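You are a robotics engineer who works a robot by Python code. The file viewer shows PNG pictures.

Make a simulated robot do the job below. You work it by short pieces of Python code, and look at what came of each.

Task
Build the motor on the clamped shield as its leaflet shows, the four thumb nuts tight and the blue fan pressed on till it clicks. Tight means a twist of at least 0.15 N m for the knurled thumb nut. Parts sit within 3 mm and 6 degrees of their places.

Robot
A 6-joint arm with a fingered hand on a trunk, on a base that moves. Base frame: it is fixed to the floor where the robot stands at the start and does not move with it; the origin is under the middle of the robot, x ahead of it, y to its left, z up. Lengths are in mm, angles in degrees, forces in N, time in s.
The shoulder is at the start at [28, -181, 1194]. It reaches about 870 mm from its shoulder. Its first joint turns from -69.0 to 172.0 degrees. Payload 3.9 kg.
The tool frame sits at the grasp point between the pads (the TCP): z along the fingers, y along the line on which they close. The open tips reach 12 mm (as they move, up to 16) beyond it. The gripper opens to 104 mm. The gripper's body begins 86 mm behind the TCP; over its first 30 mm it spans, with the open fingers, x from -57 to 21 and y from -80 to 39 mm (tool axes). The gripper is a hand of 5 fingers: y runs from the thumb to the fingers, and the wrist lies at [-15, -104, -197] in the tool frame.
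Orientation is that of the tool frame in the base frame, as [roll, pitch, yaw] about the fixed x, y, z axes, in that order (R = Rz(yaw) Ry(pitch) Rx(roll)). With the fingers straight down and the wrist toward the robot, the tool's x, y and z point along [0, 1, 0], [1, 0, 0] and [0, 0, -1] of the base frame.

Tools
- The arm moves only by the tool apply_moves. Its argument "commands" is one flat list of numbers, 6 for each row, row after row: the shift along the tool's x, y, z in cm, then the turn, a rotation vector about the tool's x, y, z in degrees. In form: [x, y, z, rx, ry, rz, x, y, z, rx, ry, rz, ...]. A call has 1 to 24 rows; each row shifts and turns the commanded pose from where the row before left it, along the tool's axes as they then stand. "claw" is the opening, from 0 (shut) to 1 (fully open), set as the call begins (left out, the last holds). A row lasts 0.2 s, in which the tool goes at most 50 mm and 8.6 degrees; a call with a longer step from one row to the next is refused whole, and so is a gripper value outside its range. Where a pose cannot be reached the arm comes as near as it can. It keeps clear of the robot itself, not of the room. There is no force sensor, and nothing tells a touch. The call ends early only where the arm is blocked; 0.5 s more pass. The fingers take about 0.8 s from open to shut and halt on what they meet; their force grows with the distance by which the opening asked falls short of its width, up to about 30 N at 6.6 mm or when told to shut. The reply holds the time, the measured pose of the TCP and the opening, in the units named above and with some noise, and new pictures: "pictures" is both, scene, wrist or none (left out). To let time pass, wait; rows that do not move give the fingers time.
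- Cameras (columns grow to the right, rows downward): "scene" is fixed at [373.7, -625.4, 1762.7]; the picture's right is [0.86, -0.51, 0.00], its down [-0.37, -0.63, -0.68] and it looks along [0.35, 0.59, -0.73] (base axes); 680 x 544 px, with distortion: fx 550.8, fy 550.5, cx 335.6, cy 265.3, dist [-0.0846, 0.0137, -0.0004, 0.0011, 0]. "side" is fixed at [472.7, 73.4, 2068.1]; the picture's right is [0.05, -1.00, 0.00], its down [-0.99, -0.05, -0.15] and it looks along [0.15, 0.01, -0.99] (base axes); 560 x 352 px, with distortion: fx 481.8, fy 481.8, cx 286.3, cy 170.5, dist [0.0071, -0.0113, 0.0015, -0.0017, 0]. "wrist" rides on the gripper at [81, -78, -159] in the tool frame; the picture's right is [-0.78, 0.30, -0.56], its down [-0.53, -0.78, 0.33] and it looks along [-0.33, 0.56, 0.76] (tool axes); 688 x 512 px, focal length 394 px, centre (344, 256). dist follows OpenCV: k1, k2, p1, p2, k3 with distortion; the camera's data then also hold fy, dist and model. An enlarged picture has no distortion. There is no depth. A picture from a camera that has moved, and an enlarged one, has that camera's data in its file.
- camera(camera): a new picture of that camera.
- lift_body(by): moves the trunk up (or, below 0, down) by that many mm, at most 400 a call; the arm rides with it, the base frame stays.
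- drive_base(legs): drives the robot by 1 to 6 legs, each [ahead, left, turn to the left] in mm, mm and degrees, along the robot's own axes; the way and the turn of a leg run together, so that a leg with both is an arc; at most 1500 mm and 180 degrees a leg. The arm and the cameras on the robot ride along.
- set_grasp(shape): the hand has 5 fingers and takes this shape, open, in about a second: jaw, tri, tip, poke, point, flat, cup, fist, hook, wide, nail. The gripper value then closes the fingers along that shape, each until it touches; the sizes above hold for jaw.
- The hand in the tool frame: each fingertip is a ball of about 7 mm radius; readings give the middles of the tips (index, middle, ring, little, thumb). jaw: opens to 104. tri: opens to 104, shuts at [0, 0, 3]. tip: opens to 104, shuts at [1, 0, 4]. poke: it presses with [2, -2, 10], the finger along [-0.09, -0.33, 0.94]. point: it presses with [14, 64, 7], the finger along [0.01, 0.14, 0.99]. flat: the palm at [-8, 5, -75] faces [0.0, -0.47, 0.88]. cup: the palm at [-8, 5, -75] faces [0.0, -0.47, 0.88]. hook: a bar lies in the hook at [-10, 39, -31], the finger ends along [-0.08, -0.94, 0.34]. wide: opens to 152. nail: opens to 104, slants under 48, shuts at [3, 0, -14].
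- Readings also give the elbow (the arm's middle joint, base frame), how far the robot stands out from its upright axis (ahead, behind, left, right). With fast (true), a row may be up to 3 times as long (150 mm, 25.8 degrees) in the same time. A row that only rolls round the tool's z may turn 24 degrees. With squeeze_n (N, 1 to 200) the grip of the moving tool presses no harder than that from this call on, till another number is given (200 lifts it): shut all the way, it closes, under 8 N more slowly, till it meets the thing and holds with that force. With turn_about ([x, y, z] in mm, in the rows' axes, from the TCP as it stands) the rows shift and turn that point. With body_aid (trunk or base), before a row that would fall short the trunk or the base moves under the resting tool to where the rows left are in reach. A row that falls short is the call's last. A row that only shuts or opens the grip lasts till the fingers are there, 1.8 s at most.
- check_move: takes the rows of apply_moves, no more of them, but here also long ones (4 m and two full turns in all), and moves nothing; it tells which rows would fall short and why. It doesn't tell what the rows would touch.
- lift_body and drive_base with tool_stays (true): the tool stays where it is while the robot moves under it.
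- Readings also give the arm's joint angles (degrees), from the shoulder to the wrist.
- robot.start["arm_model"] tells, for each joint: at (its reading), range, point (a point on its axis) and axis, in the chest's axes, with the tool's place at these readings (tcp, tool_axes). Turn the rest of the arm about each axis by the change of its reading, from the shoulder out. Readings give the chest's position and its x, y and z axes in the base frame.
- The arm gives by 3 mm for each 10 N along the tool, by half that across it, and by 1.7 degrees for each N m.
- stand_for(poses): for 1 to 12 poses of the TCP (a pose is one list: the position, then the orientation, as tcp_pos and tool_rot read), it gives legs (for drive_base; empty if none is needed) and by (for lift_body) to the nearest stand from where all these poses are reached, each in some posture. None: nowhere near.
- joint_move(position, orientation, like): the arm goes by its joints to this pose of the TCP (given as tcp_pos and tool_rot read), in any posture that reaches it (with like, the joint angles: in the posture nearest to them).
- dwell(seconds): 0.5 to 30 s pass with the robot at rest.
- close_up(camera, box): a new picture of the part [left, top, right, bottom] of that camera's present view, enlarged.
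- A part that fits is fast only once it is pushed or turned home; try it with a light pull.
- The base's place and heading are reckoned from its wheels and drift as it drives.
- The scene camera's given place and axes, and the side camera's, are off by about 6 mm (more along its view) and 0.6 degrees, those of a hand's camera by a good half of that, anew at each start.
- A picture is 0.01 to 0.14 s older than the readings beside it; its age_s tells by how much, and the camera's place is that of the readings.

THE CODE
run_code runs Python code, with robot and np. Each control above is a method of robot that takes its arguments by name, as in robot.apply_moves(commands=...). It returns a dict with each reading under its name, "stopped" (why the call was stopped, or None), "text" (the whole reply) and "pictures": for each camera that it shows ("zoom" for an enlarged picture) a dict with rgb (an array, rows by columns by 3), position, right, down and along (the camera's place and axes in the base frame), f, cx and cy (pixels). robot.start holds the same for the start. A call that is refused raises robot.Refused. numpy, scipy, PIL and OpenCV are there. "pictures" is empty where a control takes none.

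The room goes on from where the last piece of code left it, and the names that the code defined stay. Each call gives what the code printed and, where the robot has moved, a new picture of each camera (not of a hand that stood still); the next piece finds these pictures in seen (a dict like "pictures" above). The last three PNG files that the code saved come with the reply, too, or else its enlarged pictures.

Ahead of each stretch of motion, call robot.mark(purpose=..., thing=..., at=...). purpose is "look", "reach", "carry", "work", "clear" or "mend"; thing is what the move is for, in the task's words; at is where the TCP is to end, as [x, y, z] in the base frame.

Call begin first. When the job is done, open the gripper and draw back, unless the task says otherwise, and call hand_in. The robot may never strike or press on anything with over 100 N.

Request:
begin()

```text
The code runs in /workdir/runs/start0.
time: 0.0
tcp_pos: [472.3, -334.9, 1064.9]
tool_rot: [-180.0, -0.2, 89.9]
gripper_width: 103.7
shape: jaw
fingertips: [[5.6, 57.4, 2.7], [-10.7, 58.0, 3.8], [-28.0, 59.0, 0.2], [-43.2, 57.3, -18.6], [0.2, -59.7, 2.1]]
joint angles: [-6.4, 123.3, 0.0, 128.9, 73.2, -36.5, 62.3]
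elbow: [90.3, -458.4, 1368.6]
trunk travel left (down, up): [-300.0, 157.0]
robot x, y, heading: [1.0, 1.4, -0.1]
stands out: [549.0, 284.0, 284.0, 543.0]
chest position: [-11.5, -4.1, 1196.4]
chest axes: [[0.9978, 0.0002, -0.067], [0.0, 1.0, 0.0035], [0.067, -0.0035, 0.9977]]
at 0 s; pictures: scene, wrist, side
```

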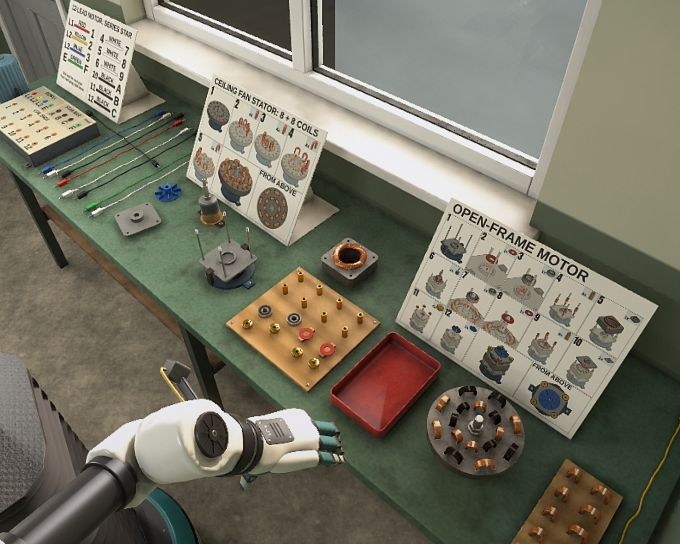

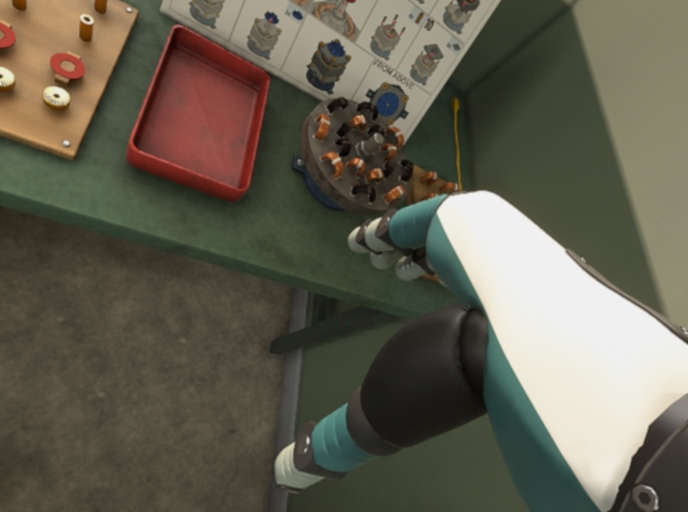

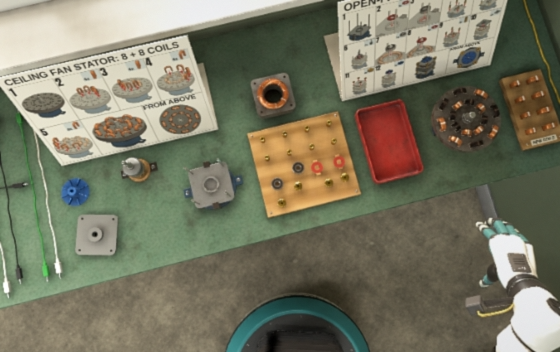

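```python
import json
print({k:v for k,v in robot.start.items() if k not in ('pictures',)})
from PIL import Image
def zoom(cam,box,name=None):
    r=robot.close_up(camera=cam,box=box)
    p=r['pictures']['zoom']
    if name: Image.fromarray(p['rgb']).save(name)
    return p
z1=zoom('scene',[395,195,665,440],'z1.png')
z2=zoom('scene',[400,200,540,330],'z2.png')
z3=zoom('scene',[510,240,650,370],'z3.png')
print({k:v for k,v in z1.items() if k!='rgb'}, z1['rgb'].shape)
```

```text
{'stopped': None, 'text': 'time: 0.0\ntcp_pos: [472.3, -334.9, 1064.9]\ntool_rot: [-180.0, -0.2, 89.9]\ngripper_width: 103.7\nshape: jaw\nfingertips: [[5.6, 57.4, 2.7], [-10.7, 58.0, 3.8], [-28.0, 59.0, 0.2], [-43.2, 57.3, -18.6], [0.2, -59.7, 2.1]]\njoint angles: [-6.4, 123.3, 0.0, 128.9, 73.2, -36.5, 62.3]\nelbow: [90.3, -458.4, 1368.6]\ntrunk travel left (down, up): [-300.0, 157.0]\nrobot x, y, heading: [1.0, 1.4, -0.1]\nstands out: [549.0, 284.0, 284.0, 543.0]\nchest position: [-11.5, -4.1, 1196.4]\nchest axes: [[0.9978, 0.0002, -0.067], [0.0, 1.0, 0.0035], [0.067, -0.0035, 0.9977]]', 'time': 0.0, 'tcp_pos': [472.3, -334.9, 1064.9], 'tool_rot': [-180.0, -0.2, 89.9], 'gripper_width': 103.7, 'shape': 'jaw', 'fingertips': [[5.6, 57.4, 2.7], [-10.7, 58.0, 3.8], [-28.0, 59.0, 0.2], [-43.2, 57.3, -18.6], [0.2, -59.7, 2.1]], 'joint angles': [-6.4, 123.3, 0.0, 128.9, 73.2, -36.5, 62.3], 'elbow': [90.3, -458.4, 1368.6], 'trunk travel left (down, up)': [-300.0, 157.0], 'robot x, y, heading': [1.0, 1.4, -0.1], 'stands out': [549.0, 284.0, 284.0, 543.0], 'chest position': [-11.5, -4.1, 1196.4], 'chest axes': [[0.9978, 0.0002, -0.067], [0.0, 1.0, 0.0035], [0.067, -0.0035, 0.9977]], 'arm_model': {'at': [-6.4, 123.29, 0.0, 128.91, 73.16, -36.46, 62.32], 'range': [[-66.0, 170.0], [-23.0, 147.0], [0.0, 0.0],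 [2.0, 144.0], [-164.0, 164.0], [-115.0, 115.0], [-172.0, 172.0]], 'point': [[39.0, -107.5, 1.4], [39.0, -177.2, 1.6], [45.0, -260.0, 56.1], [88.7, -453.2, 179.8], [180.1, -421.8, 148.7], [372.9, -342.4, 95.9], [408.9, -342.7, 54.4]], 'axis': [[-0.0002, -1.0, 0.0035], [-0.9939, 0.0006, 0.1107], [0.0, 0.0, 0.0], [0.0926, 0.5518, 0.8288], [0.7353, 0.5234, -0.4306], [0.6694, -0.4616, 0.582], [0.6543, -0.0048, -0.7563]], 'slides': [False, False, False, False, False, False, False], 'tcp': [490.4, -328.6, -93.9], 'tool_axes': [[0.0006, 1.0, -0.0058], [0.9977, -0.0002, 0.0674], [0.0674, -0.0058, -0.9977]]}}
{'position': array([ 373.7, -625.4, 1762.7]), 'right': array([ 0.8597, -0.5108,  0.    ]), 'down': array([-0.3731, -0.6281, -0.6828]), 'along': array([ 0.3488,  0.5871, -0.7306]), 'f': 1181.8, 'cx': -90.7, 'cy': 155.4, 'age_s': 0.073} (545, 680, 3)
at 0 s; pictures: z1.png, z2.png, z3.png
```

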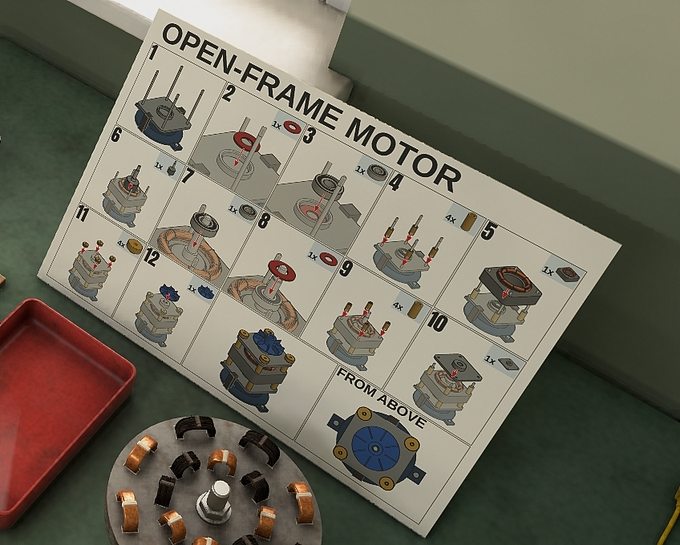

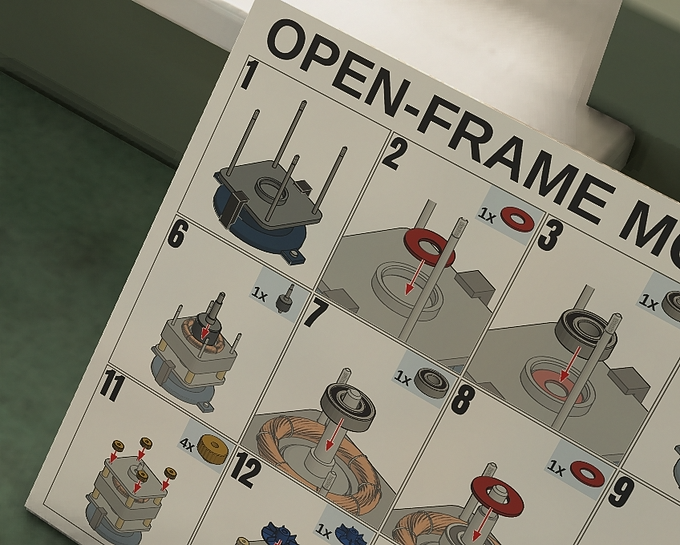

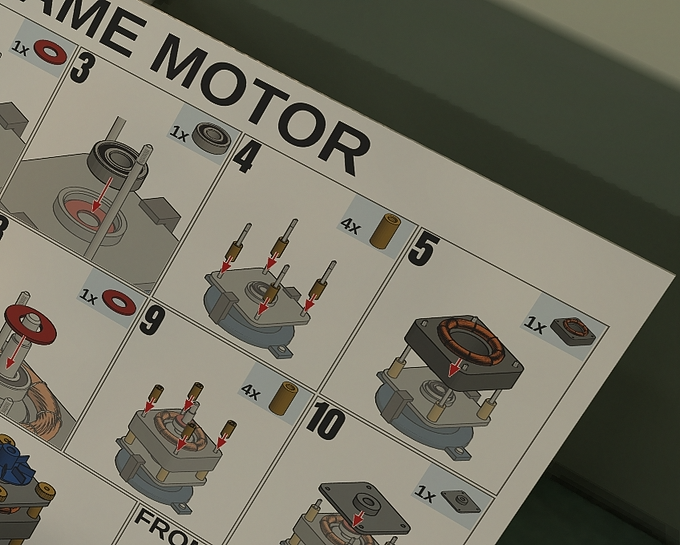

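```python
z1=zoom('scene',[400,255,500,345],'z1.png')
z2=zoom('scene',[470,290,570,380],'z2.png')
z3=zoom('scene',[480,330,600,430],'z3.png')
```

```text
at 0 s; pictures: z1.png, z2.png, z3.png
```

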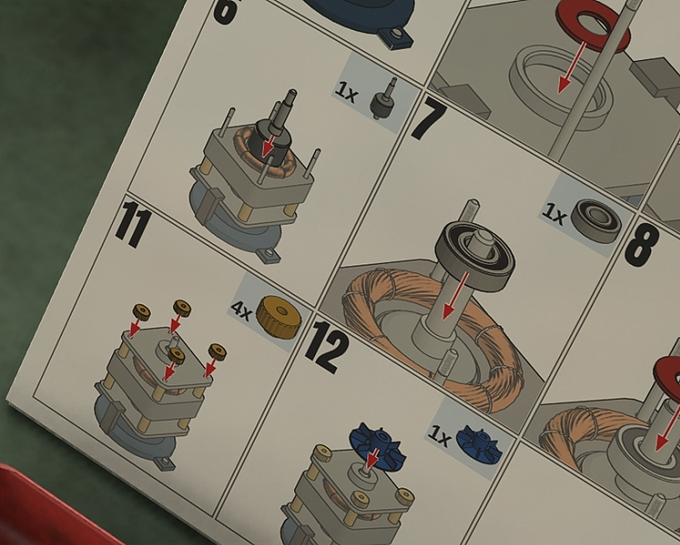

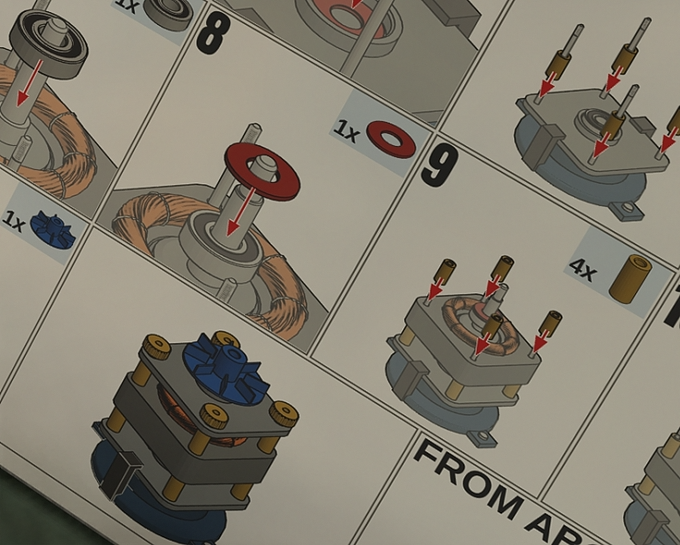

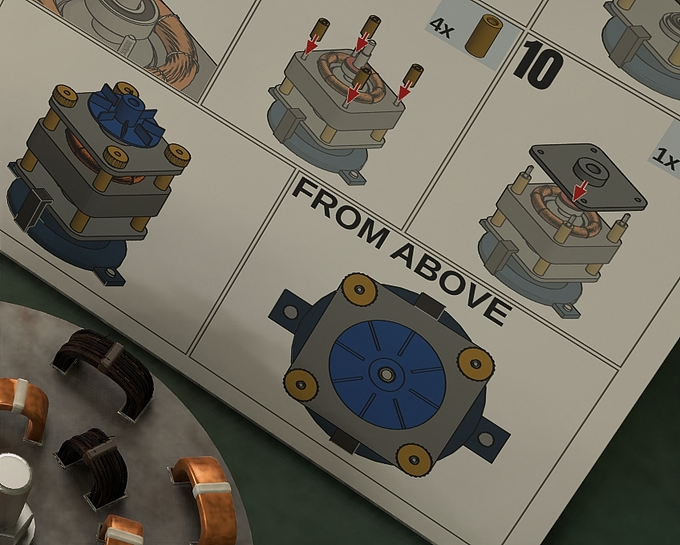

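```python
z1=zoom('scene',[220,260,390,396],'z1.png')
z2=zoom('scene',[170,180,300,300],'z2.png')
z3=zoom('scene',[105,165,235,260],'z3.png')
```

```text
at 0 s; pictures: z1.png, z2.png, z3.png
```

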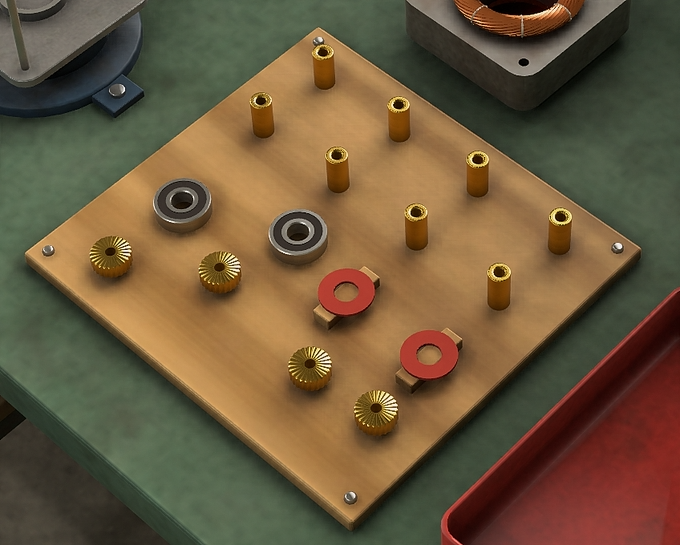

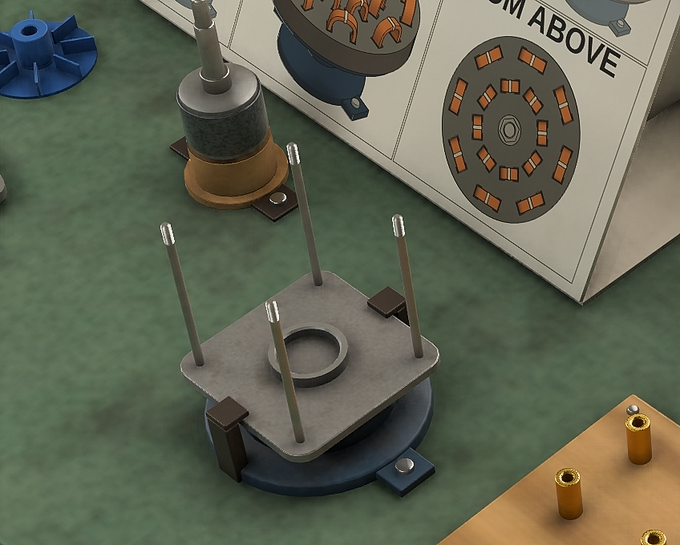

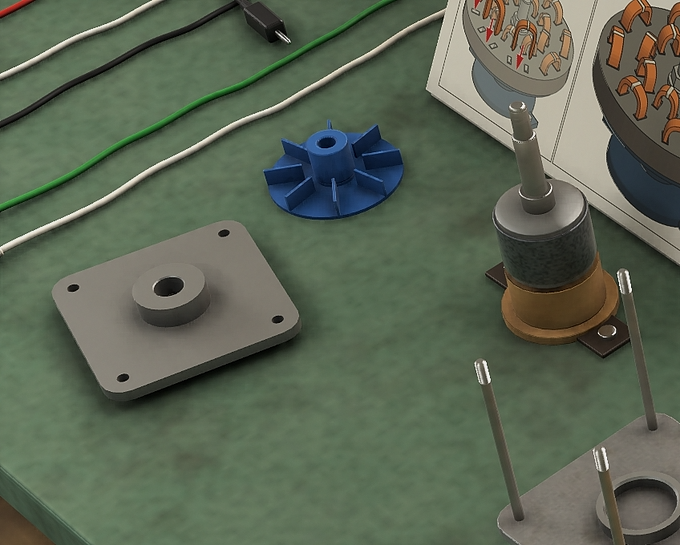

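```python
z1=zoom('side',[235,105,375,225],'z1.png')
z2=zoom('side',[170,145,255,220],'z2.png')
z3=zoom('side',[50,145,175,265],'z3.png')
print({k:v for k,v in z1.items() if k!='rgb'}, z1['rgb'].shape)
```

```text
{'position': array([ 472.7,   73.4, 2068.1]), 'right': array([ 0.0461, -0.9989,  0.    ]), 'down': array([-0.9871, -0.0456, -0.1537]), 'along': array([ 0.1535,  0.0071, -0.9881]), 'f': 1404.9, 'cx': 225.2, 'cy': 191.1, 'age_s': 0.114} (350, 560, 3)
at 0 s; pictures: z1.png, z2.png, z3.png
```

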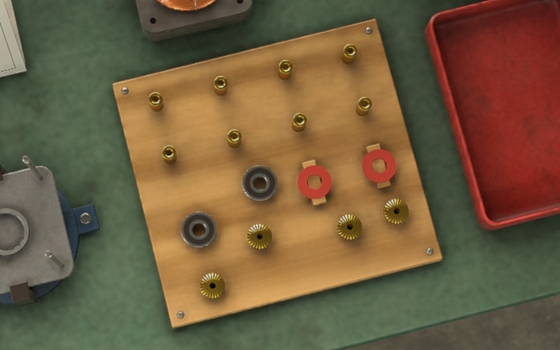

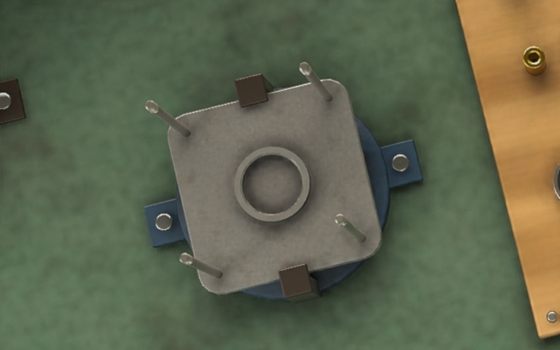

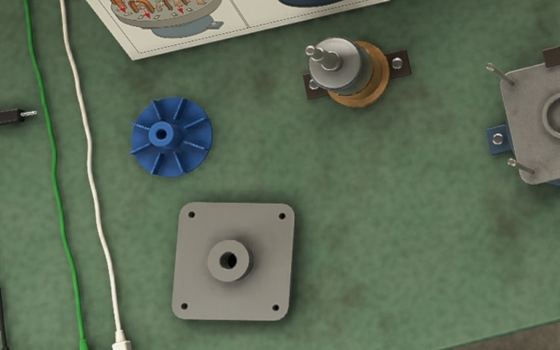

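```python
import pickle, cv2
from scipy.spatial.transform import Rotation as Rot
Z={}
def zc(cam,cx,cy,name,mag=6,save=True):
    W,H=(680,544) if cam=='scene' else ((560,352) if cam=='side' else (688,512))
    w,h=W/mag,H/mag
    l=min(max(cx-w/2,0),W-w); t=min(max(cy-h/2,0),H-h)
    p=zoom(cam,[l,t,l+w,t+h], name+'.png' if save else None)
    p=dict(p); p['cam']=cam
    Z[name]=p
    return p
zc('scene',350,262,'sc_stator'); zc('side',272,95,'sd_stator'); zc('scene',226,252,'sc_jig')
for k in Z: print(k,{a:v for a,v in Z[k].items() if a!='rgb'},Z[k]['rgb'].shape)
print(robot.start['pictures']['wrist'].keys())
print({a:v for a,v in robot.start['pictures']['wrist'].items() if a!='rgb'})
```

```text
sc_stator {'position': array([ 373.7, -625.4, 1762.7]), 'right': array([ 0.8597, -0.5108,  0.    ]), 'down': array([-0.3731, -0.6281, -0.6828]), 'along': array([ 0.3488,  0.5871, -0.7306]), 'f': 3297.4, 'cx': 253.5, 'cy': 292.3, 'age_s': 0.073, 'cam': 'scene'} (545, 680, 3)
sd_stator {'position': array([ 472.7,   73.4, 2068.1]), 'right': array([ 0.0461, -0.9989,  0.    ]), 'down': array([-0.9871, -0.0456, -0.1537]), 'along': array([ 0.1535,  0.0071, -0.9881]), 'f': 2873.2, 'cx': 364.7, 'cy': 625.3, 'age_s': 0.114, 'cam': 'side'} (350, 560, 3)
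sc_jig {'position': array([ 373.7, -625.4, 1762.7]), 'right': array([ 0.8597, -0.5108,  0.    ]), 'down': array([-0.3731, -0.6281, -0.6828]), 'along': array([ 0.3488,  0.5871, -0.7306]), 'f': 3257.4, 'cx': 993.1, 'cy': 351.8, 'age_s': 0.073, 'cam': 'scene'} (545, 680, 3)
dict_keys(['position', 'right', 'down', 'along', 'f', 'cx', 'cy', 'age_s', 'rgb'])
{'position': array([ 393.9, -254.4, 1225.7]), 'right': array([ 0.2959, -0.7765,  0.5563]), 'down': array([-0.7772, -0.5344, -0.3324]), 'along': array([ 0.5554, -0.3339, -0.7616]), 'f': 393.9, 'cx': 344.0, 'cy': 256.0, 'age_s': 0.037}
at 0 s; pictures: sc_stator.png, sd_stator.png, sc_jig.png
```

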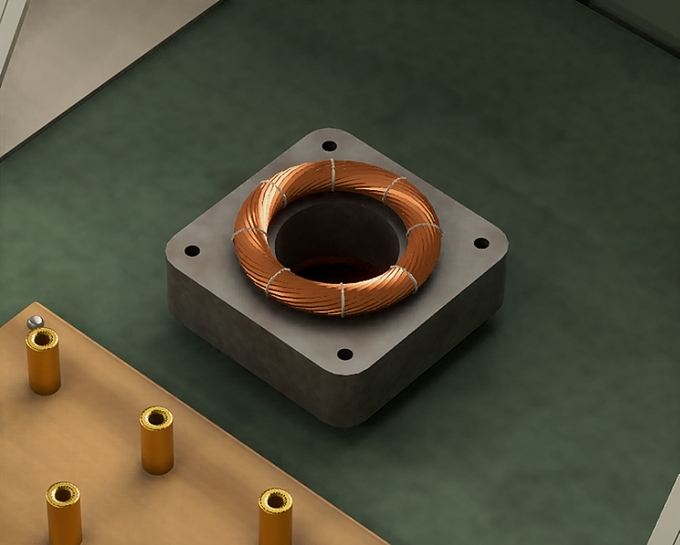

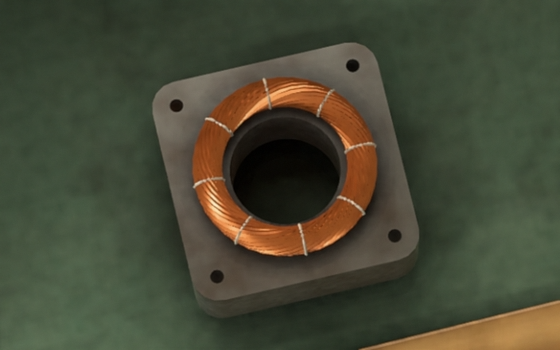

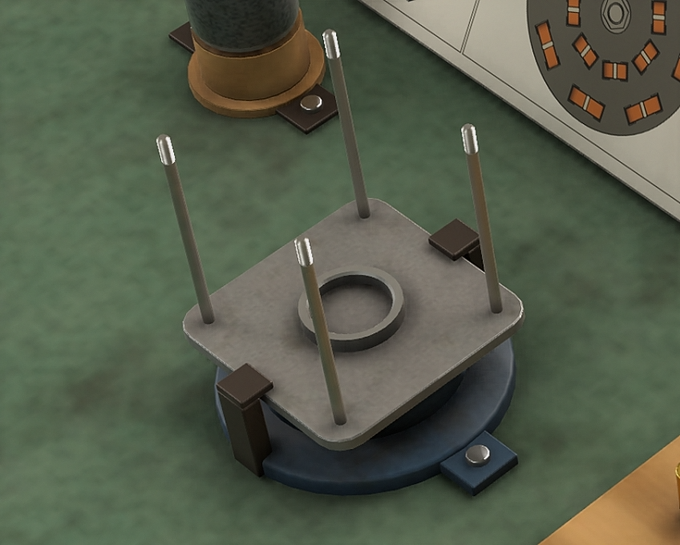

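```python
zc('scene',275,310,'sc_b1'); zc('scene',325,335,'sc_b2'); zc('side',210,185,'sd_jig')
```

```text
at 0 s; pictures: sc_b1.png, sc_b2.png, sd_jig.png
```

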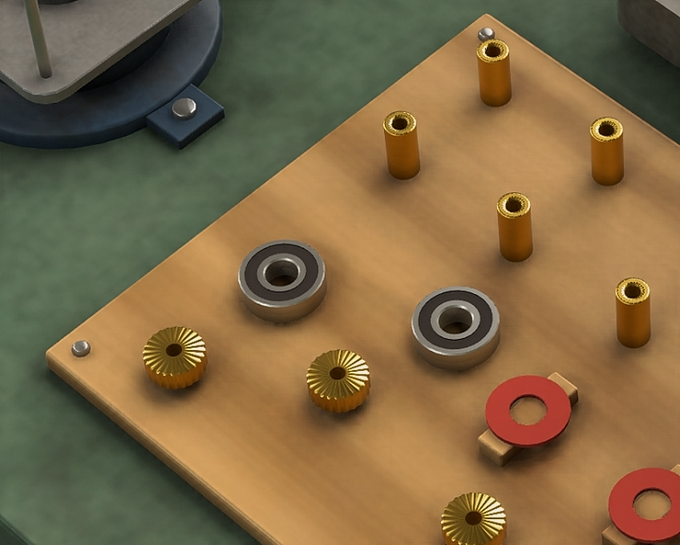

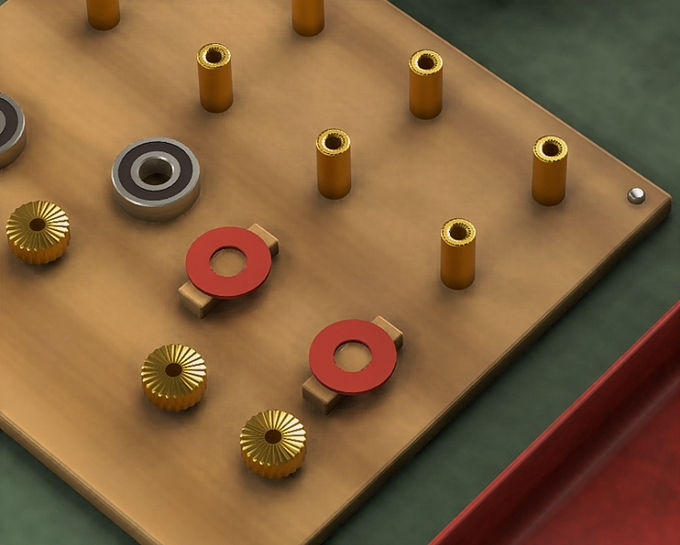

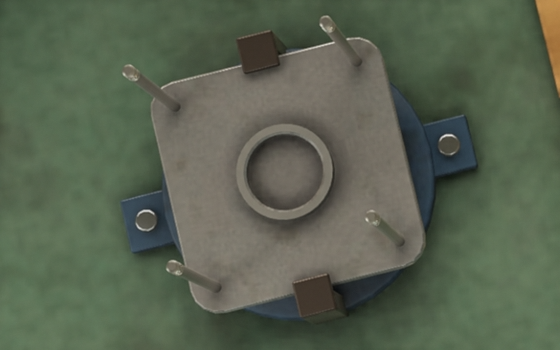

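```python
zc('side',285,186,'sd_b1'); zc('side',325,172,'sd_b2'); zc('side',300,140,'sd_b3')
```

```text
at 0 s; pictures: sd_b1.png, sd_b2.png, sd_b3.png
```

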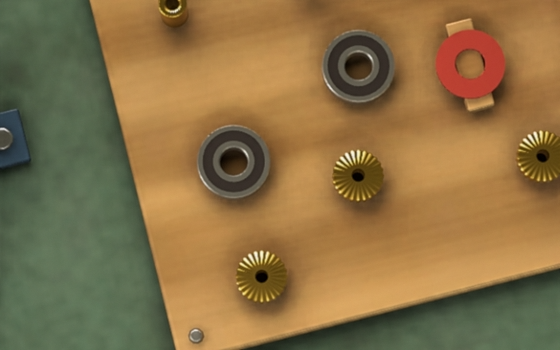

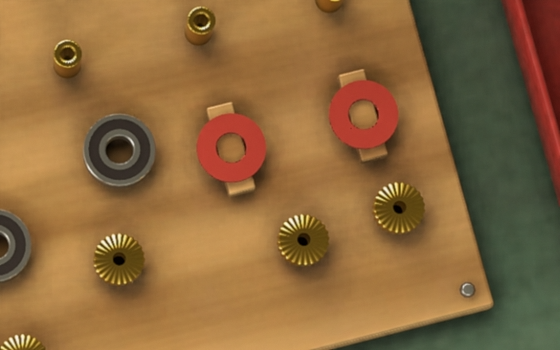

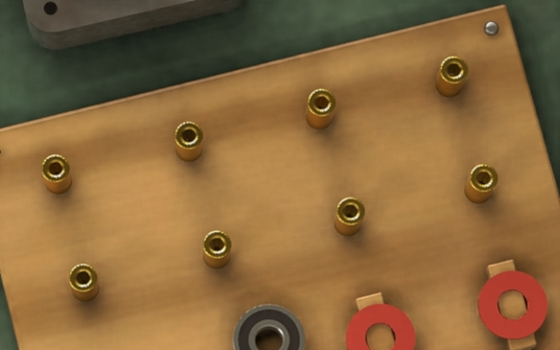

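```python
zc('scene',170,205,'sc_left'); zc('side',105,180,'sd_left'); zc('side',97,225,'sd_top')
```

```text
at 0 s; pictures: sc_left.png, sd_left.png, sd_top.png
```

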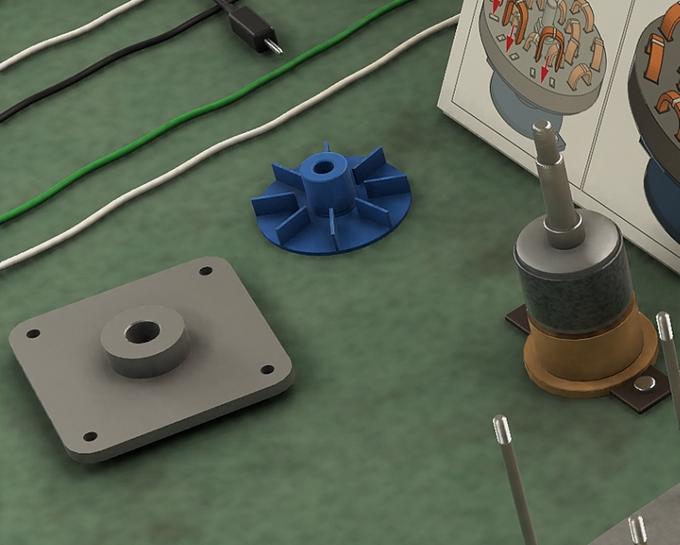

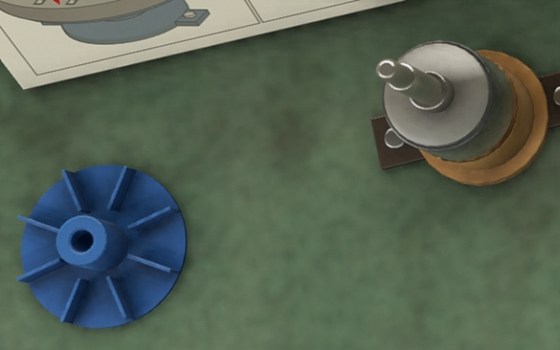

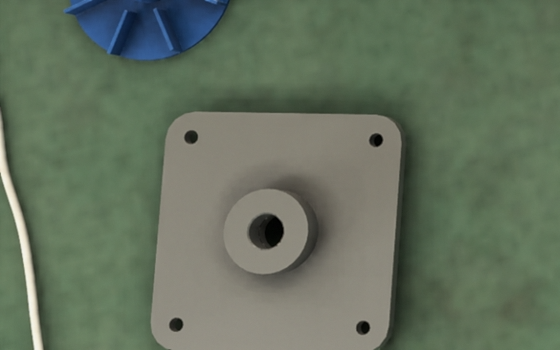

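```python
np.set_printoptions(precision=2,suppress=True,linewidth=160)
def ray(p,u,v):
    d=np.array(p['along'])+np.array(p['right'])*(u-p['cx'])/p['f']+np.array(p['down'])*(v-p['cy'])/p['f']
    return np.array(p['position'],float), d/np.linalg.norm(d)
def proj(p,X):
    X=np.asarray(X,float); d=X-np.array(p['position'])
    z=d@np.array(p['along'])
    return np.stack([p['cx']+p['f']*(d@np.array(p['right']))/z, p['cy']+p['f']*(d@np.array(p['down']))/z],-1)
def tri(obs):
    A=np.zeros((3,3)); b=np.zeros(3); rs=[]
    for p,u,v in obs:
        o,d=ray(p,u,v); M=np.eye(3)-np.outer(d,d); A+=M; b+=M@o; rs.append((o,M))
    X=np.linalg.solve(A,b)
    return X,[float(np.linalg.norm(M@(X-o))) for o,M in rs]
def onz(p,u,v,z):
    o,d=ray(p,u,v); return o+d*(z-o[2])/d[2]
F={
'st1':[('sc_stator',329,146),('sd_stator',176,105)],
'st2':[('sc_stator',481.5,243),('sd_stator',352.5,65)],
'st3':[('sc_stator',345,354),('sd_stator',394.5,236)],
'st4':[('sc_stator',192,251),('sd_stator',217,276)],
'rod1t':[('sc_jig',330,34),('sd_jig',129,71)],
'rod2t':[('sc_jig',469,128),('sd_jig',326,21)],
'rod3t':[('sc_jig',303,242),('sd_jig',371,216)],
'rod4t':[('sc_jig',164,139),('sd_jig',173,266)],
'rod1b':[('sc_jig',364,214),('sd_jig',176,107)],
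'rod2b':[('sc_jig',497,310),('sd_jig',357,62)],
'rod3b':[('sc_jig',340,420),('sd_jig',399,242)],
'rod4b':[('sc_jig',208,320),('sd_jig',217,288)],
'seat':[('sc_jig',351,305),('sd_jig',285,171)],
'jigscrew':[('sc_jig',478,453),('sd_jig',449,144)],
'brA':[('sc_b1',282,273),('sd_b1',233,161)],
'brB':[('sc_b1',455,320),('sd_b1',358,65)],
'nut1':[('sc_b1',174,350),('sd_b1',261,276)],
'nut2':[('sc_b1',338,373),('sd_b1',358,175)],
'nut3':[('sc_b2',173.5,370),('sd_b2',303,239)],
'nut4':[('sc_b2',273,436),('sd_b2',399,207)],
'wA':[('sc_b2',228,260),('sd_b2',231,147)],
'wB':[('sc_b2',352.5,355),('sd_b2',363.5,113)],
'sp1':[('sc_b1',493,51),('sd_b3',55.5,168)],
'sp2':[('sc_b1',607,129),('sd_b3',188.5,135)],
'sp3':[('sc_b2',426,62),('sd_b3',321,102)],
'sp4':[('sc_b2',550,148),('sd_b3',453.5,69)],
'sp5':[('sc_b1',400,123),('sd_b3',83,277)],
'sp6':[('sc_b1',513,204),('sd_b3',217,244)],
'sp7':[('sc_b2',333,141),('sd_b3',350,210)],
'sp8':[('sc_b2',458,232),('sd_b3',483,177)],
'bs1':[('sc_b1',81,347),('sd_b1',196,335)],
'bs3':[('sc_b2',636,195),('sd_b3',491,28)],
'fan':[('sc_left',324,166),('sd_left',81,240)],
'rotor':[('sc_left',542,126),('sd_left',386,68)],
'top':[('sc_left',142,332),('sd_top',266,231)],
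'th1':[('sc_left',205.5,271),('sd_top',191,137)],
'th2':[('sc_left',267,370),('sd_top',376,140)],
'th3':[('sc_left',90,436.5),('sd_top',363,327.5)],
'th4':[('sc_left',33,333),('sd_top',176,324.5)],
}
P0={}
for k,o in F.items():
    X,e=tri([(Z[n],u,v) for n,u,v in o]); P0[k]=X; print(k,X,np.round(e,2))
```

```text
st1 [892.44 178.96 829.01] [4.96 4.96]
st2 [914.44 100.73 830.52] [4.79 4.79]
st3 [836.63  78.12 830.58] [4.13 4.13]
st4 [814.74 156.14 829.06] [4.46 4.46]
rod1t [643.17 326.58 922.38] [3.41 3.41]
rod2t [666.91 248.41 924.  ] [3.49 3.49]
rod3t [589.47 225.14 922.49] [2.92 2.92]
rod4t [565.72 302.71 922.66] [3. 3.]
rod1b [642.76 326.37 824.85] [3.67 3.67]
rod2b [666.5  248.72 824.84] [3.46 3.46]
rod3b [588.78 225.05 825.76] [2.98 2.98]
rod4b [565.1  302.59 824.54] [3.2 3.2]
seat [616.31 275.98 830.  ] [3.6 3.6]
jigscrew [636.32 209.48 794.29] [3.34 3.34]
brA [629.51 105.45 806.24] [3.06 3.06]
brB [674.39  52.25 807.7 ] [3.42 3.42]
nut1 [579.2   90.54 809.92] [2.78 2.78]
nut2 [625.42  50.08 811.17] [2.86 2.86]
nut3 [637.81 -30.39 811.66] [2.87 2.87]
nut4 [653.88 -72.05 812.89] [2.79 2.79]
wA [677.49   2.7  809.02] [3.16 3.16]
wB [695.25 -55.38 809.59] [3.31 3.31]
sp1 [743.95 150.13 822.64] [3.92 3.92]
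sp2 [761.54  91.96 823.81] [3.73 3.73]
sp3 [779.05  33.94 824.57] [3.75 3.75]
sp4 [796.38 -24.15 825.9 ] [3.84 3.84]
sp5 [695.71 135.28 822.97] [3.64 3.64]
sp6 [712.92  77.04 824.74] [3.59 3.59]
sp7 [730.82  19.16 824.98] [3.6 3.6]
sp8 [748.31 -38.9  825.46] [3.59 3.59]
bs1 [552.91 118.03 798.17] [2.75 2.75]
bs3 [822.89 -42.48 800.95] [3.83 3.83]
fan [585.15 645.55 801.79] [3.96 3.96]
rotor [650.88 480.1  910.84] [4.23 4.23]
top [475.29 572.18 802.3 ] [3.49 3.49]
th1 [514.73 614.74 789.77] [3.71 3.71]
th2 [517.28 532.29 791.06] [3.56 3.56]
th3 [435.96 529.55 791.28] [3.08 3.08]
th4 [433.36 611.98 790.15] [3.18 3.18]
at 0 s; pictures: none, as the robot has not moved
```

```python
zc('scene',280,440,'h1',mag=3.5); zc('side',505,275,'h2',mag=2.8); zc('wrist',385,250,'h3',mag=4)
```

```text
at 0 s; pictures: h1.png, h2.png, h3.png
```

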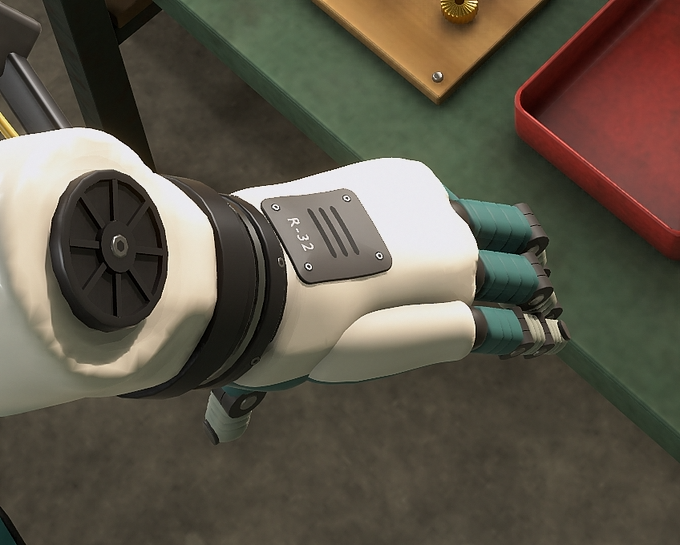

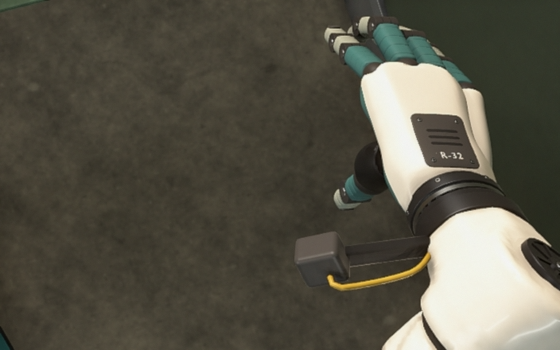

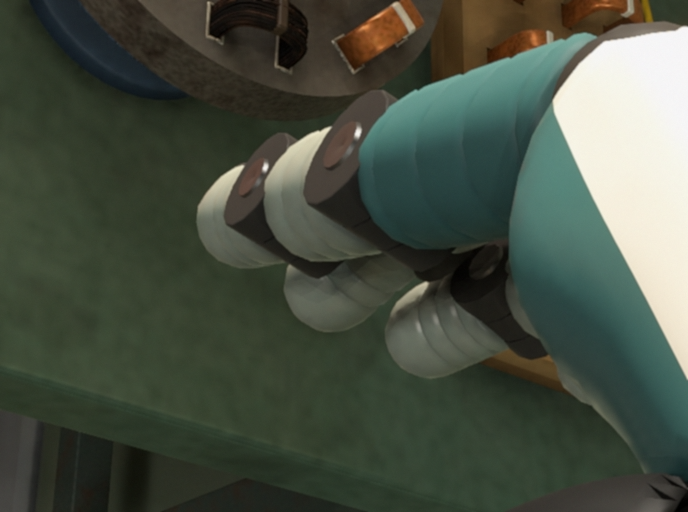

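```python
from scipy.optimize import least_squares
AM=robot.start['arm_model']
IDX=[0,1,3,4,5,6]
at=np.array(AM['at']); rng=np.array(AM['range']); pts=np.array(AM['point']); axs=np.array(AM['axis'])
T0=np.eye(4); T0[:3,:3]=np.array(AM['tool_axes']).T; T0[:3,3]=AM['tcp']
u,_,vt=np.linalg.svd(T0[:3,:3]); T0[:3,:3]=u@vt
def rodr(a,th):
    a=a/np.linalg.norm(a); K=np.array([[0,-a[2],a[1]],[a[2],0,-a[0]],[-a[1],a[0],0]])
    return np.eye(3)+np.sin(th)*K+(1-np.cos(th))*K@K
def fk(q,allp=False):
    T=np.eye(4); out=[]
    for i in IDX:
        out.append((T[:3,:3]@pts[i]+T[:3,3], T[:3,:3]@axs[i]))
        R=rodr(axs[i],np.radians(q[i]-at[i])); M=np.eye(4); M[:3,:3]=R; M[:3,3]=pts[i]-R@pts[i]
        T=T@M
    return (T@T0,out) if allp else T@T0
def chestT(r):
    C=np.eye(4); R=np.array(r['chest axes']).T; u,_,vt=np.linalg.svd(R); C[:3,:3]=u@vt; C[:3,3]=r['chest position']; return C
def poseT(pos,rpy):
    T=np.eye(4); T[:3,:3]=Rot.from_euler('xyz',rpy,degrees=True).as_matrix(); T[:3,3]=pos; return T
def ik(Tc,q0,iters=60):
    q=np.array(q0,float)
    for it in range(iters):
        T,o=fk(q,True)
        e=np.r_[Tc[:3,3]-T[:3,3], 200*Rot.from_matrix(Tc[:3,:3]@T[:3,:3].T).as_rotvec()]
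        if np.linalg.norm(e)<0.02: break
        J=np.array([np.r_[np.cross(a,T[:3,3]-p),200*a] for p,a in o]).T
        dq=np.degrees(np.linalg.solve(J.T@J+25*np.eye(6),J.T@e))
        dq*=min(1,15/np.abs(dq).max())
        q[IDX]+=dq; q=np.clip(q,rng[:,0],rng[:,1])
    return q,np.linalg.norm(e),np.linalg.svd(np.array([np.r_[np.cross(a,T[:3,3]-p),200*a] for p,a in o]).T)[1][-1]
s=robot.start
print(chestT(s)@fk(s['joint angles']))
ps=s['pictures']['side']
for uv in [(0,305),(280,236),(490,182)]: print('edge',onz(ps,*uv,785))
for nm,uv in [('leafletL foot l',(60,166)),('foot r',(217,130)),('leafletR foot l',(341,100))]: print(nm,onz(ps,*uv,785))
pa=zc('scene',270,160,'t1',mag=3); pb=zc('side',150,80,'t2',mag=2.5)
print(onz(ps,296,297,250),onz(ps,296,297,100))
```

```text
[[   0.      1.     -0.    471.42]
 [   1.     -0.     -0.   -332.45]
 [  -0.     -0.     -1.   1068.66]
 [   0.      0.      0.      1.  ]]
edge [286.7  805.11 785.  ]
edge [496.48  91.16 785.  ]
edge [ 666.02 -465.2   785.  ]
leafletL foot l [656.15 693.33 785.  ]
foot r [775.12 276.83 785.  ]
leafletR foot l [875.55 -59.   785.  ]
[287.54  29.23 250.  ] [272.26  25.59 100.  ]
at 0 s; pictures: t1.png, t2.png
```

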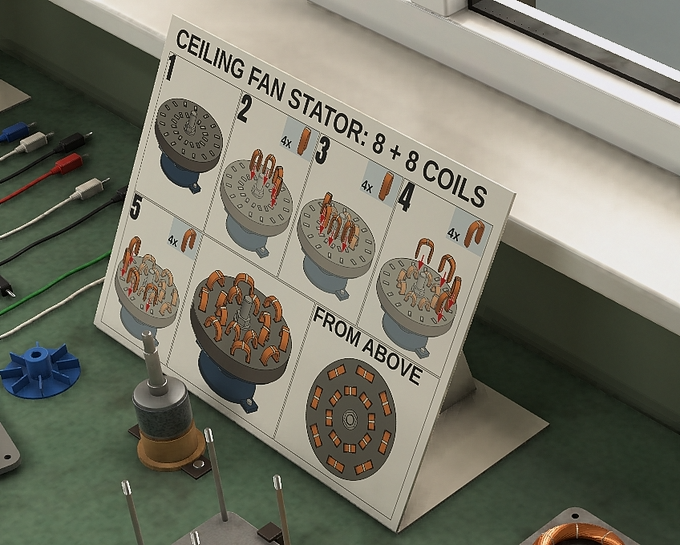

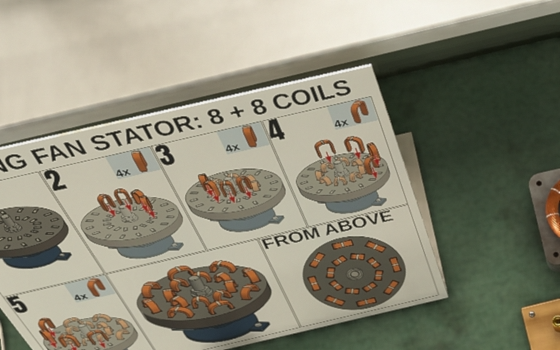

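```python
A0=np.radians(16.7); U=np.array([np.cos(A0),np.sin(A0),0]); V=np.array([-np.sin(A0),np.cos(A0),0])
C0=chestT(s)
def chest_at(u,v,hd,dz):
    B=np.eye(4); B[:3,:3]=Rot.from_euler('z',hd,degrees=True).as_matrix(); B[:3,3]=u*U+v*V+[0,0,dz]
    return B@C0
def yawrange(C,pos,start=120,step=10):
    Ci=np.linalg.inv(C); res={}
    q0=np.array(s['joint angles'])
    qs,e,sv=ik(Ci@poseT(pos,[180,0,start]),q0,150)
    if e>0.5: return None
    res[start]=(qs,sv)
    for sg in (1,-1):
        q=qs
        for y in range(start+sg*step,start+sg*200,sg*step):
            q2,e,sv=ik(Ci@poseT(pos,[180,0,y]),q,40)
            if e>0.5 or np.abs(q2-q).max()>40: break
            q=q2; res[y]=(q,sv)
    return res
TG={'seat':[616,276,830],'jigtop':[616,276,960],'stator':[865,128,815],'nut4':[654,-72,806],'sp4':[796,-24,815],'fan':[585,645,800],'top':[475,572,800],'rotor':[651,480,890]}
import time
for (u,v,hd,dz) in [(150,260,16.7,0),(150,260,16.7,-100),(150,260,16.7,100),(150,180,16.7,0),(150,330,16.7,0),(100,260,16.7,0),(150,200,0,0),(150,200,35,0)]:
    C=chest_at(u,v,hd,dz); o=[]
    for k,p in TG.items():
        r=yawrange(C,p); o.append(f"{k}:{(min(r),max(r)) if r else None}")
    print((u,v,hd,dz),' '.join(o))
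```

```text
(150, 260, 16.7, 0) seat:None jigtop:None stator:None nut4:(-60, 190) sp4:None fan:None top:None rotor:None
(150, 260, 16.7, -100) seat:None jigtop:None stator:None nut4:None sp4:None fan:None top:None rotor:None
(150, 260, 16.7, 100) seat:None jigtop:None stator:None nut4:None sp4:None fan:None top:None rotor:None
(150, 180, 16.7, 0) seat:None jigtop:None stator:None nut4:None sp4:None fan:None top:None rotor:None
(150, 330, 16.7, 0) seat:None jigtop:(110, 120) stator:None nut4:None sp4:None fan:None top:None rotor:None
(100, 260, 16.7, 0) seat:None jigtop:None stator:None nut4:(100, 120) sp4:None fan:None top:None rotor:None
(150, 200, 0, 0) seat:None jigtop:None stator:None nut4:None sp4:None fan:None top:None rotor:None
(150, 200, 35, 0) seat:(110, 140) jigtop:(100, 160) stator:None nut4:None sp4:(-20, 160) fan:None top:None rotor:None
at 0 s; pictures: none, as the robot has not moved
```

```python
rs=np.random.RandomState(0)
def ik_all(Tc,n=25):
    sols=[]
    for i in range(n):
        q0=rs.uniform(rng[:,0],rng[:,1])
        q,e,sv=ik(Tc,q0,80)
        if e<0.5 and not any(np.abs(q-x).max()<3 for x,_ in sols): sols.append((q,sv))
    return sols
t=time.time()
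C=chest_at(150,260,16.7,0); Ci=np.linalg.inv(C)
for y in (60,106,150,196):
    print(y)
    for q,sv in ik_all(Ci@poseT(TG['seat'],[180,0,y])):
        T,o=fk(q,True); print('  ',q.round(0),round(sv),(C@np.r_[o[2][0],1])[:3].round(0))
print(time.time()-t)
for y in (106,150,196):
    r=robot.stand_for(poses=[list(p)+[180,0,y] for p in TG.values()]); print(y,r['text'])
T,o=fk(at,True)
for p,a in o: print(p,a)
```

```text
60
   [ 23. -22.   0.  93. -48. -85.  42.] 101 [235. 283. 915.]
   [  22.   -4.    0.  109.  150.   98. -145.] 82 [266. 187. 891.]
106
   [ 20. -12.   0. 106. -12. -85.  -3.] 91 [241. 226. 892.]
150
   [ 25.   4.   0. 104.  28. -96. -33.] 89 [293. 149. 897.]
   [  26.   21.    0.   89. -134.   83.  140.] 104 [318.  54. 919.]
196
   [  38.    7.    0.   86.   48. -113.  -71.] 96 [359. 146. 939.]
   [  39.   17.    0.   65. -128.  104.   92.] 93 [375.  91. 956.]
6.7334654331207275
106 legs: None
by: None
150 legs: None
by: None
196 legs: None
by: None
[  39.  -107.5    1.4] [-0. -1.  0.]
[  39.  -177.2    1.6] [-0.99  0.    0.11]
[  88.7 -453.2  179.8] [0.09 0.55 0.83]
[ 180.1 -421.8  148.7] [ 0.74  0.52 -0.43]
[ 372.9 -342.4   95.9] [ 0.67 -0.46  0.58]
[ 408.9 -342.7   54.4] [ 0.65 -0.   -0.76]
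at 0 s; pictures: scene, wrist, side
```

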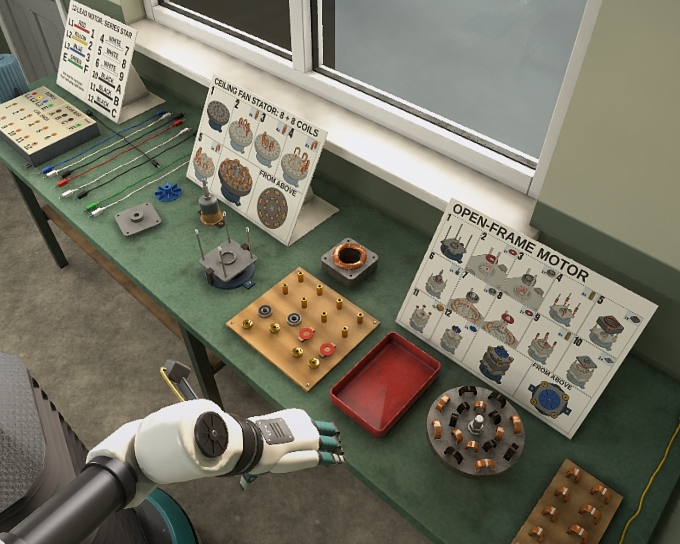

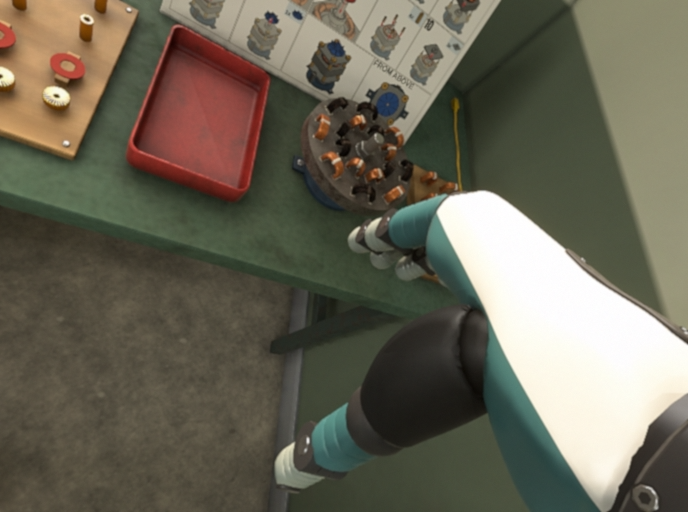

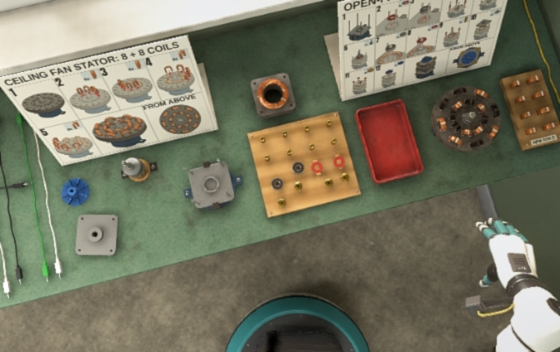

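```python
axn=axs/np.maximum(np.linalg.norm(axs,axis=1,keepdims=True),1e-9)
Ks=[np.array([[0,-a[2],a[1]],[a[2],0,-a[0]],[-a[1],a[0],0]]) for a in axn]
def bfk(Q):
    N=len(Q); R=np.tile(np.eye(3),(N,1,1)); t=np.zeros((N,3)); Ps=[];As=[]
    for i in IDX:
        Ps.append(R@pts[i]+t); As.append(R@axn[i])
        th=np.radians(Q[:,i]-at[i])[:,None,None]
        Ri=np.eye(3)+np.sin(th)*Ks[i]+(1-np.cos(th))*(Ks[i]@Ks[i])
        ti=pts[i]-Ri@pts[i]
        t=t+np.einsum('nij,nj->ni',R,ti); R=R@Ri
    return R@T0[:3,:3], R@T0[:3,3]+t, np.stack(Ps,1), np.stack(As,1)
def bik(Tc,Q0,iters=40):
    Q=np.array(Q0,float)
    for it in range(iters):
        R,p,Ps,As=bfk(Q)
        e=np.concatenate([Tc[:,:3,3]-p,200*Rot.from_matrix(Tc[:,:3,:3]@R.transpose(0,2,1)).as_rotvec()],1)
        J=np.concatenate([np.cross(As,p[:,None]-Ps),200*As],2).transpose(0,2,1)
        dq=np.degrees(np.linalg.solve(J.transpose(0,2,1)@J+25*np.eye(6),(J.transpose(0,2,1)@e[...,None]))[...,0])
        dq*=np.minimum(1,15/np.maximum(np.abs(dq).max(1,keepdims=True),1e-9))
        Q[:,IDX]+=dq; Q=np.clip(Q,rng[:,0],rng[:,1])
    return Q,np.linalg.norm(e,axis=1),np.linalg.svd(J,compute_uv=False)[:,-1],Ps
# map in robot frame (heading 0, origin) at several heights
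def wmap(z,yaw,seed,dz=0):
    xs=np.arange(100,801,50); ys=np.arange(300,-901,-50)
    Ts=np.array([poseT([x,y,z],[180,0,yaw]) for x in xs for y in ys])
    C=chest_at(0,0,0,dz); Tc=np.linalg.inv(C)@Ts
    Q,e,sv,Ps=bik(Tc,np.tile(seed,(len(Ts),1)),70)
    return xs,ys,Q.reshape(len(xs),len(ys),7),e.reshape(len(xs),len(ys)),sv.reshape(len(xs),len(ys))
for z in (810,950):
  for yaw in (30,90,150):
    xs,ys,Q,e,sv=wmap(z,yaw,at)
    print('z',z,'yaw',yaw); print('    ',' '.join(f'{y:4d}' for y in ys))
    for i in range(len(xs)-1,-1,-1):
        if (e[i]<1).any(): print(f'{xs[i]:4d}',' '.join((f'{Q[i,j,1]:4.0f}' if e[i,j]<1 else '   .') for j in range(len(ys))))
```

```text
z 810 yaw 30
      300  250  200  150  100   50    0  -50 -100 -150 -200 -250 -300 -350 -400 -450 -500 -550 -600 -650 -700 -750 -800 -850 -900
 500    .    .    .    .    .    .    .    .    .    .    .    .    .    .    .  140  135  131    .    .    .    .    .    .    .
 450    .    .    .    .    .    .    .    .    .    .    .    .    .    .  139  130  124  120  118   49   49    .    .    .    .
 400    .    .    .    .    .    .    .    .    .    .    .    .    .  140  128  117  109   55  102   61  108   56    .    .    .
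 350    .    .    .    .    .    .    .    .    .    .    .    .    .  130  114   46   75    .    .    .    .   70   61    .    .
 300    .    .    .    .    .    .    .    .    .    .    .    .    .  116   37    .    .    .    .    .    .    .   75    .    .
 250    .    .    .    .    .    .    .    .    .    .    .    .    .   17    .    .    .    .    .    .    .    .    .   72    .
z 810 yaw 90
      300  250  200  150  100   50    0  -50 -100 -150 -200 -250 -300 -350 -400 -450 -500 -550 -600 -650 -700 -750 -800 -850 -900
 500    .    .    .    .    .    .    .    .    .    .    .    .  140  134    .    .  132  124    .    .    .    .    .    .    .
 450    .    .    .    .    .    .    .    .    .    .    .  142  130  121  114    .   62   64   63   59    .    .    .    .    .
 400    .    .    .    .    .    .    .    .    .    .    .  132  118  105   66    .    .    .    .   74   65    .    .    .    .
 350    .    .    .    .    .    .    .    .    .    .  140  121  102    .    .    .    .    .    .    .   79    .    .    .    .
 300    .    .    .    .    .    .    .    .    .    .    .  108   56    .    .    .    .    .    .    .    .   75    .    .    .
 250    .    .    .    .    .    .    .    .    .    .    .    .    .    .    .    .    .    .    .    .    .   86    .    .    .
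z 810 yaw 150
      300  250  200  150  100   50    0  -50 -100 -150 -200 -250 -300 -350 -400 -450 -500 -550 -600 -650 -700 -750 -800 -850 -900
 500    .    .    .    .    .    .    .    .    .    .    .    .  141    .    .    .    .    .    .    .    .    .    .    .    .
 450    .    .    .    .    .    .    .    .    .    .    .  145  133  126  123    .    .    .    .    .    .    .    .    .    .
 400    .    .    .    .    .    .    .    .    .    .    .  140  120    .   63   65   63   60   54    .    .    .    .    .    .
 350    .    .    .    .    .    .    .    .    .    .    .    .   67   90  105   96   84   74   66    .    .    .    .    .    .
 300    .    .    .    .    .    .    .    .    .  144   37   74    .    .    .    .    .    .   80   66    .    .    .    .    .
 250    .    .    .    .    .    .    .    .    .    .   94    .    .    .    .    .    .    .    .   78    .    .    .    .    .
 150    .    .    .    .    .    .    .    .    .    .    .    .    .    .    .    .    .    .    .    .   73    .    .    .    .
 100    .    .    .    .    .    .    .    .    .    .    .    .    .    .    .    .    .    .    .    .   78    .    .    .    .
z 950 yaw 30
      300  250  200  150  100   50    0  -50 -100 -150 -200 -250 -300 -350 -400 -450 -500 -550 -600 -650 -700 -750 -800 -850 -900
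 600    .    .    .    .    .    .    .    .    .    .    .    .    .    .    .    .    .  147  145    .    .    .    .    .    .
 550    .    .    .    .    .    .    .    .    .    .    .    .    .    .    .  146  140  136  135  135    .    .    .    .    .
 500    .    .    .    .    .    .    .    .    .    .    .    .    .    .  144  135  128  124  122  122  126    .    .    .    .
 450    .    .    .    .    .    .    .    .    .    .    .    .    .  145  131  120  111  105   61  105   59   56    .    .    .
 400    .    .    .    .    .    .    .    .    .    .    .    .    .  132  113   92    .    .    .    .    .   74   62    .    .
 350    .    .    .    .    .    .    .    .    .    .    .    .    .    .   71    .    .    .    .    .    .    .    .   62    .
z 950 yaw 90
      300  250  200  150  100   50    0  -50 -100 -150 -200 -250 -300 -350 -400 -450 -500 -550 -600 -650 -700 -750 -800 -850 -900
 650    .    .    .    .    .    .    .    .    .    .    .    .    .    .    .  141    .    .    .    .    .    .    .    .    .
 600    .    .    .    .    .    .    .    .    .    .    .    .    .  143  141    .    .    .    .    .    .    .    .    .    .
 550    .    .    .    .    .    .    .    .    .    .    .    .  141  134  130  129  137    .    .    .    .    .    .    .    .
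 500    .    .    .    .    .    .    .    .    .    .    .  142  131  122  116  112  111  117    .    .    .    .    .    .    .
 450    .    .    .    .    .    .    .    .    .    .  147  131  116  101    .    .    .    .    .   75   64    .    .    .    .
 400    .    .    .    .    .    .    .    .    .    .    .    .   88    .    .    .    .    .    .    .   90   65    .    .    .
 350    .    .    .    .    .    .    .    .    .    .    .    .    .    .    .    .    .    .    .    .    .   86    .    .    .
z 950 yaw 150
      300  250  200  150  100   50    0  -50 -100 -150 -200 -250 -300 -350 -400 -450 -500 -550 -600 -650 -700 -750 -800 -850 -900
 600    .    .    .    .    .    .    .    .    .    .    .    .    .  144    .    .    .    .    .    .    .    .    .    .    .
 550    .    .    .    .    .    .    .    .    .    .    .  147  141  137    .    .    .    .    .    .    .    .    .    .    .
 500    .    .    .    .    .    .    .    .    .    .    .  139    .    .    .    .    .    .    .    .    .    .    .    .    .
 450    .    .    .    .    .    .    .    .    .    .  138    .    .    .    .    .    .    .   51    .    .    .    .    .    .
 400    .    .    .    .    .    .    .    .    .    .    .    .  130   99    .    .   86   75   65    .    .    .    .    .    .
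 350    .    .    .    .    .    .    .    .    .  128    .    .    .    .    .    .    .    .   87   68    .    .    .    .    .
 300    .    .    .    .    .    .    .    .    .    .    .    .    .    .    .    .    .    .    .   91    .    .    .    .    .
 250    .    .    .    .    .    .    .    .    .    .    .    .    .    .    .    .    .    .    .    .   77    .    .    .    .
at 0 s; pictures: none, as the robot has not moved
```

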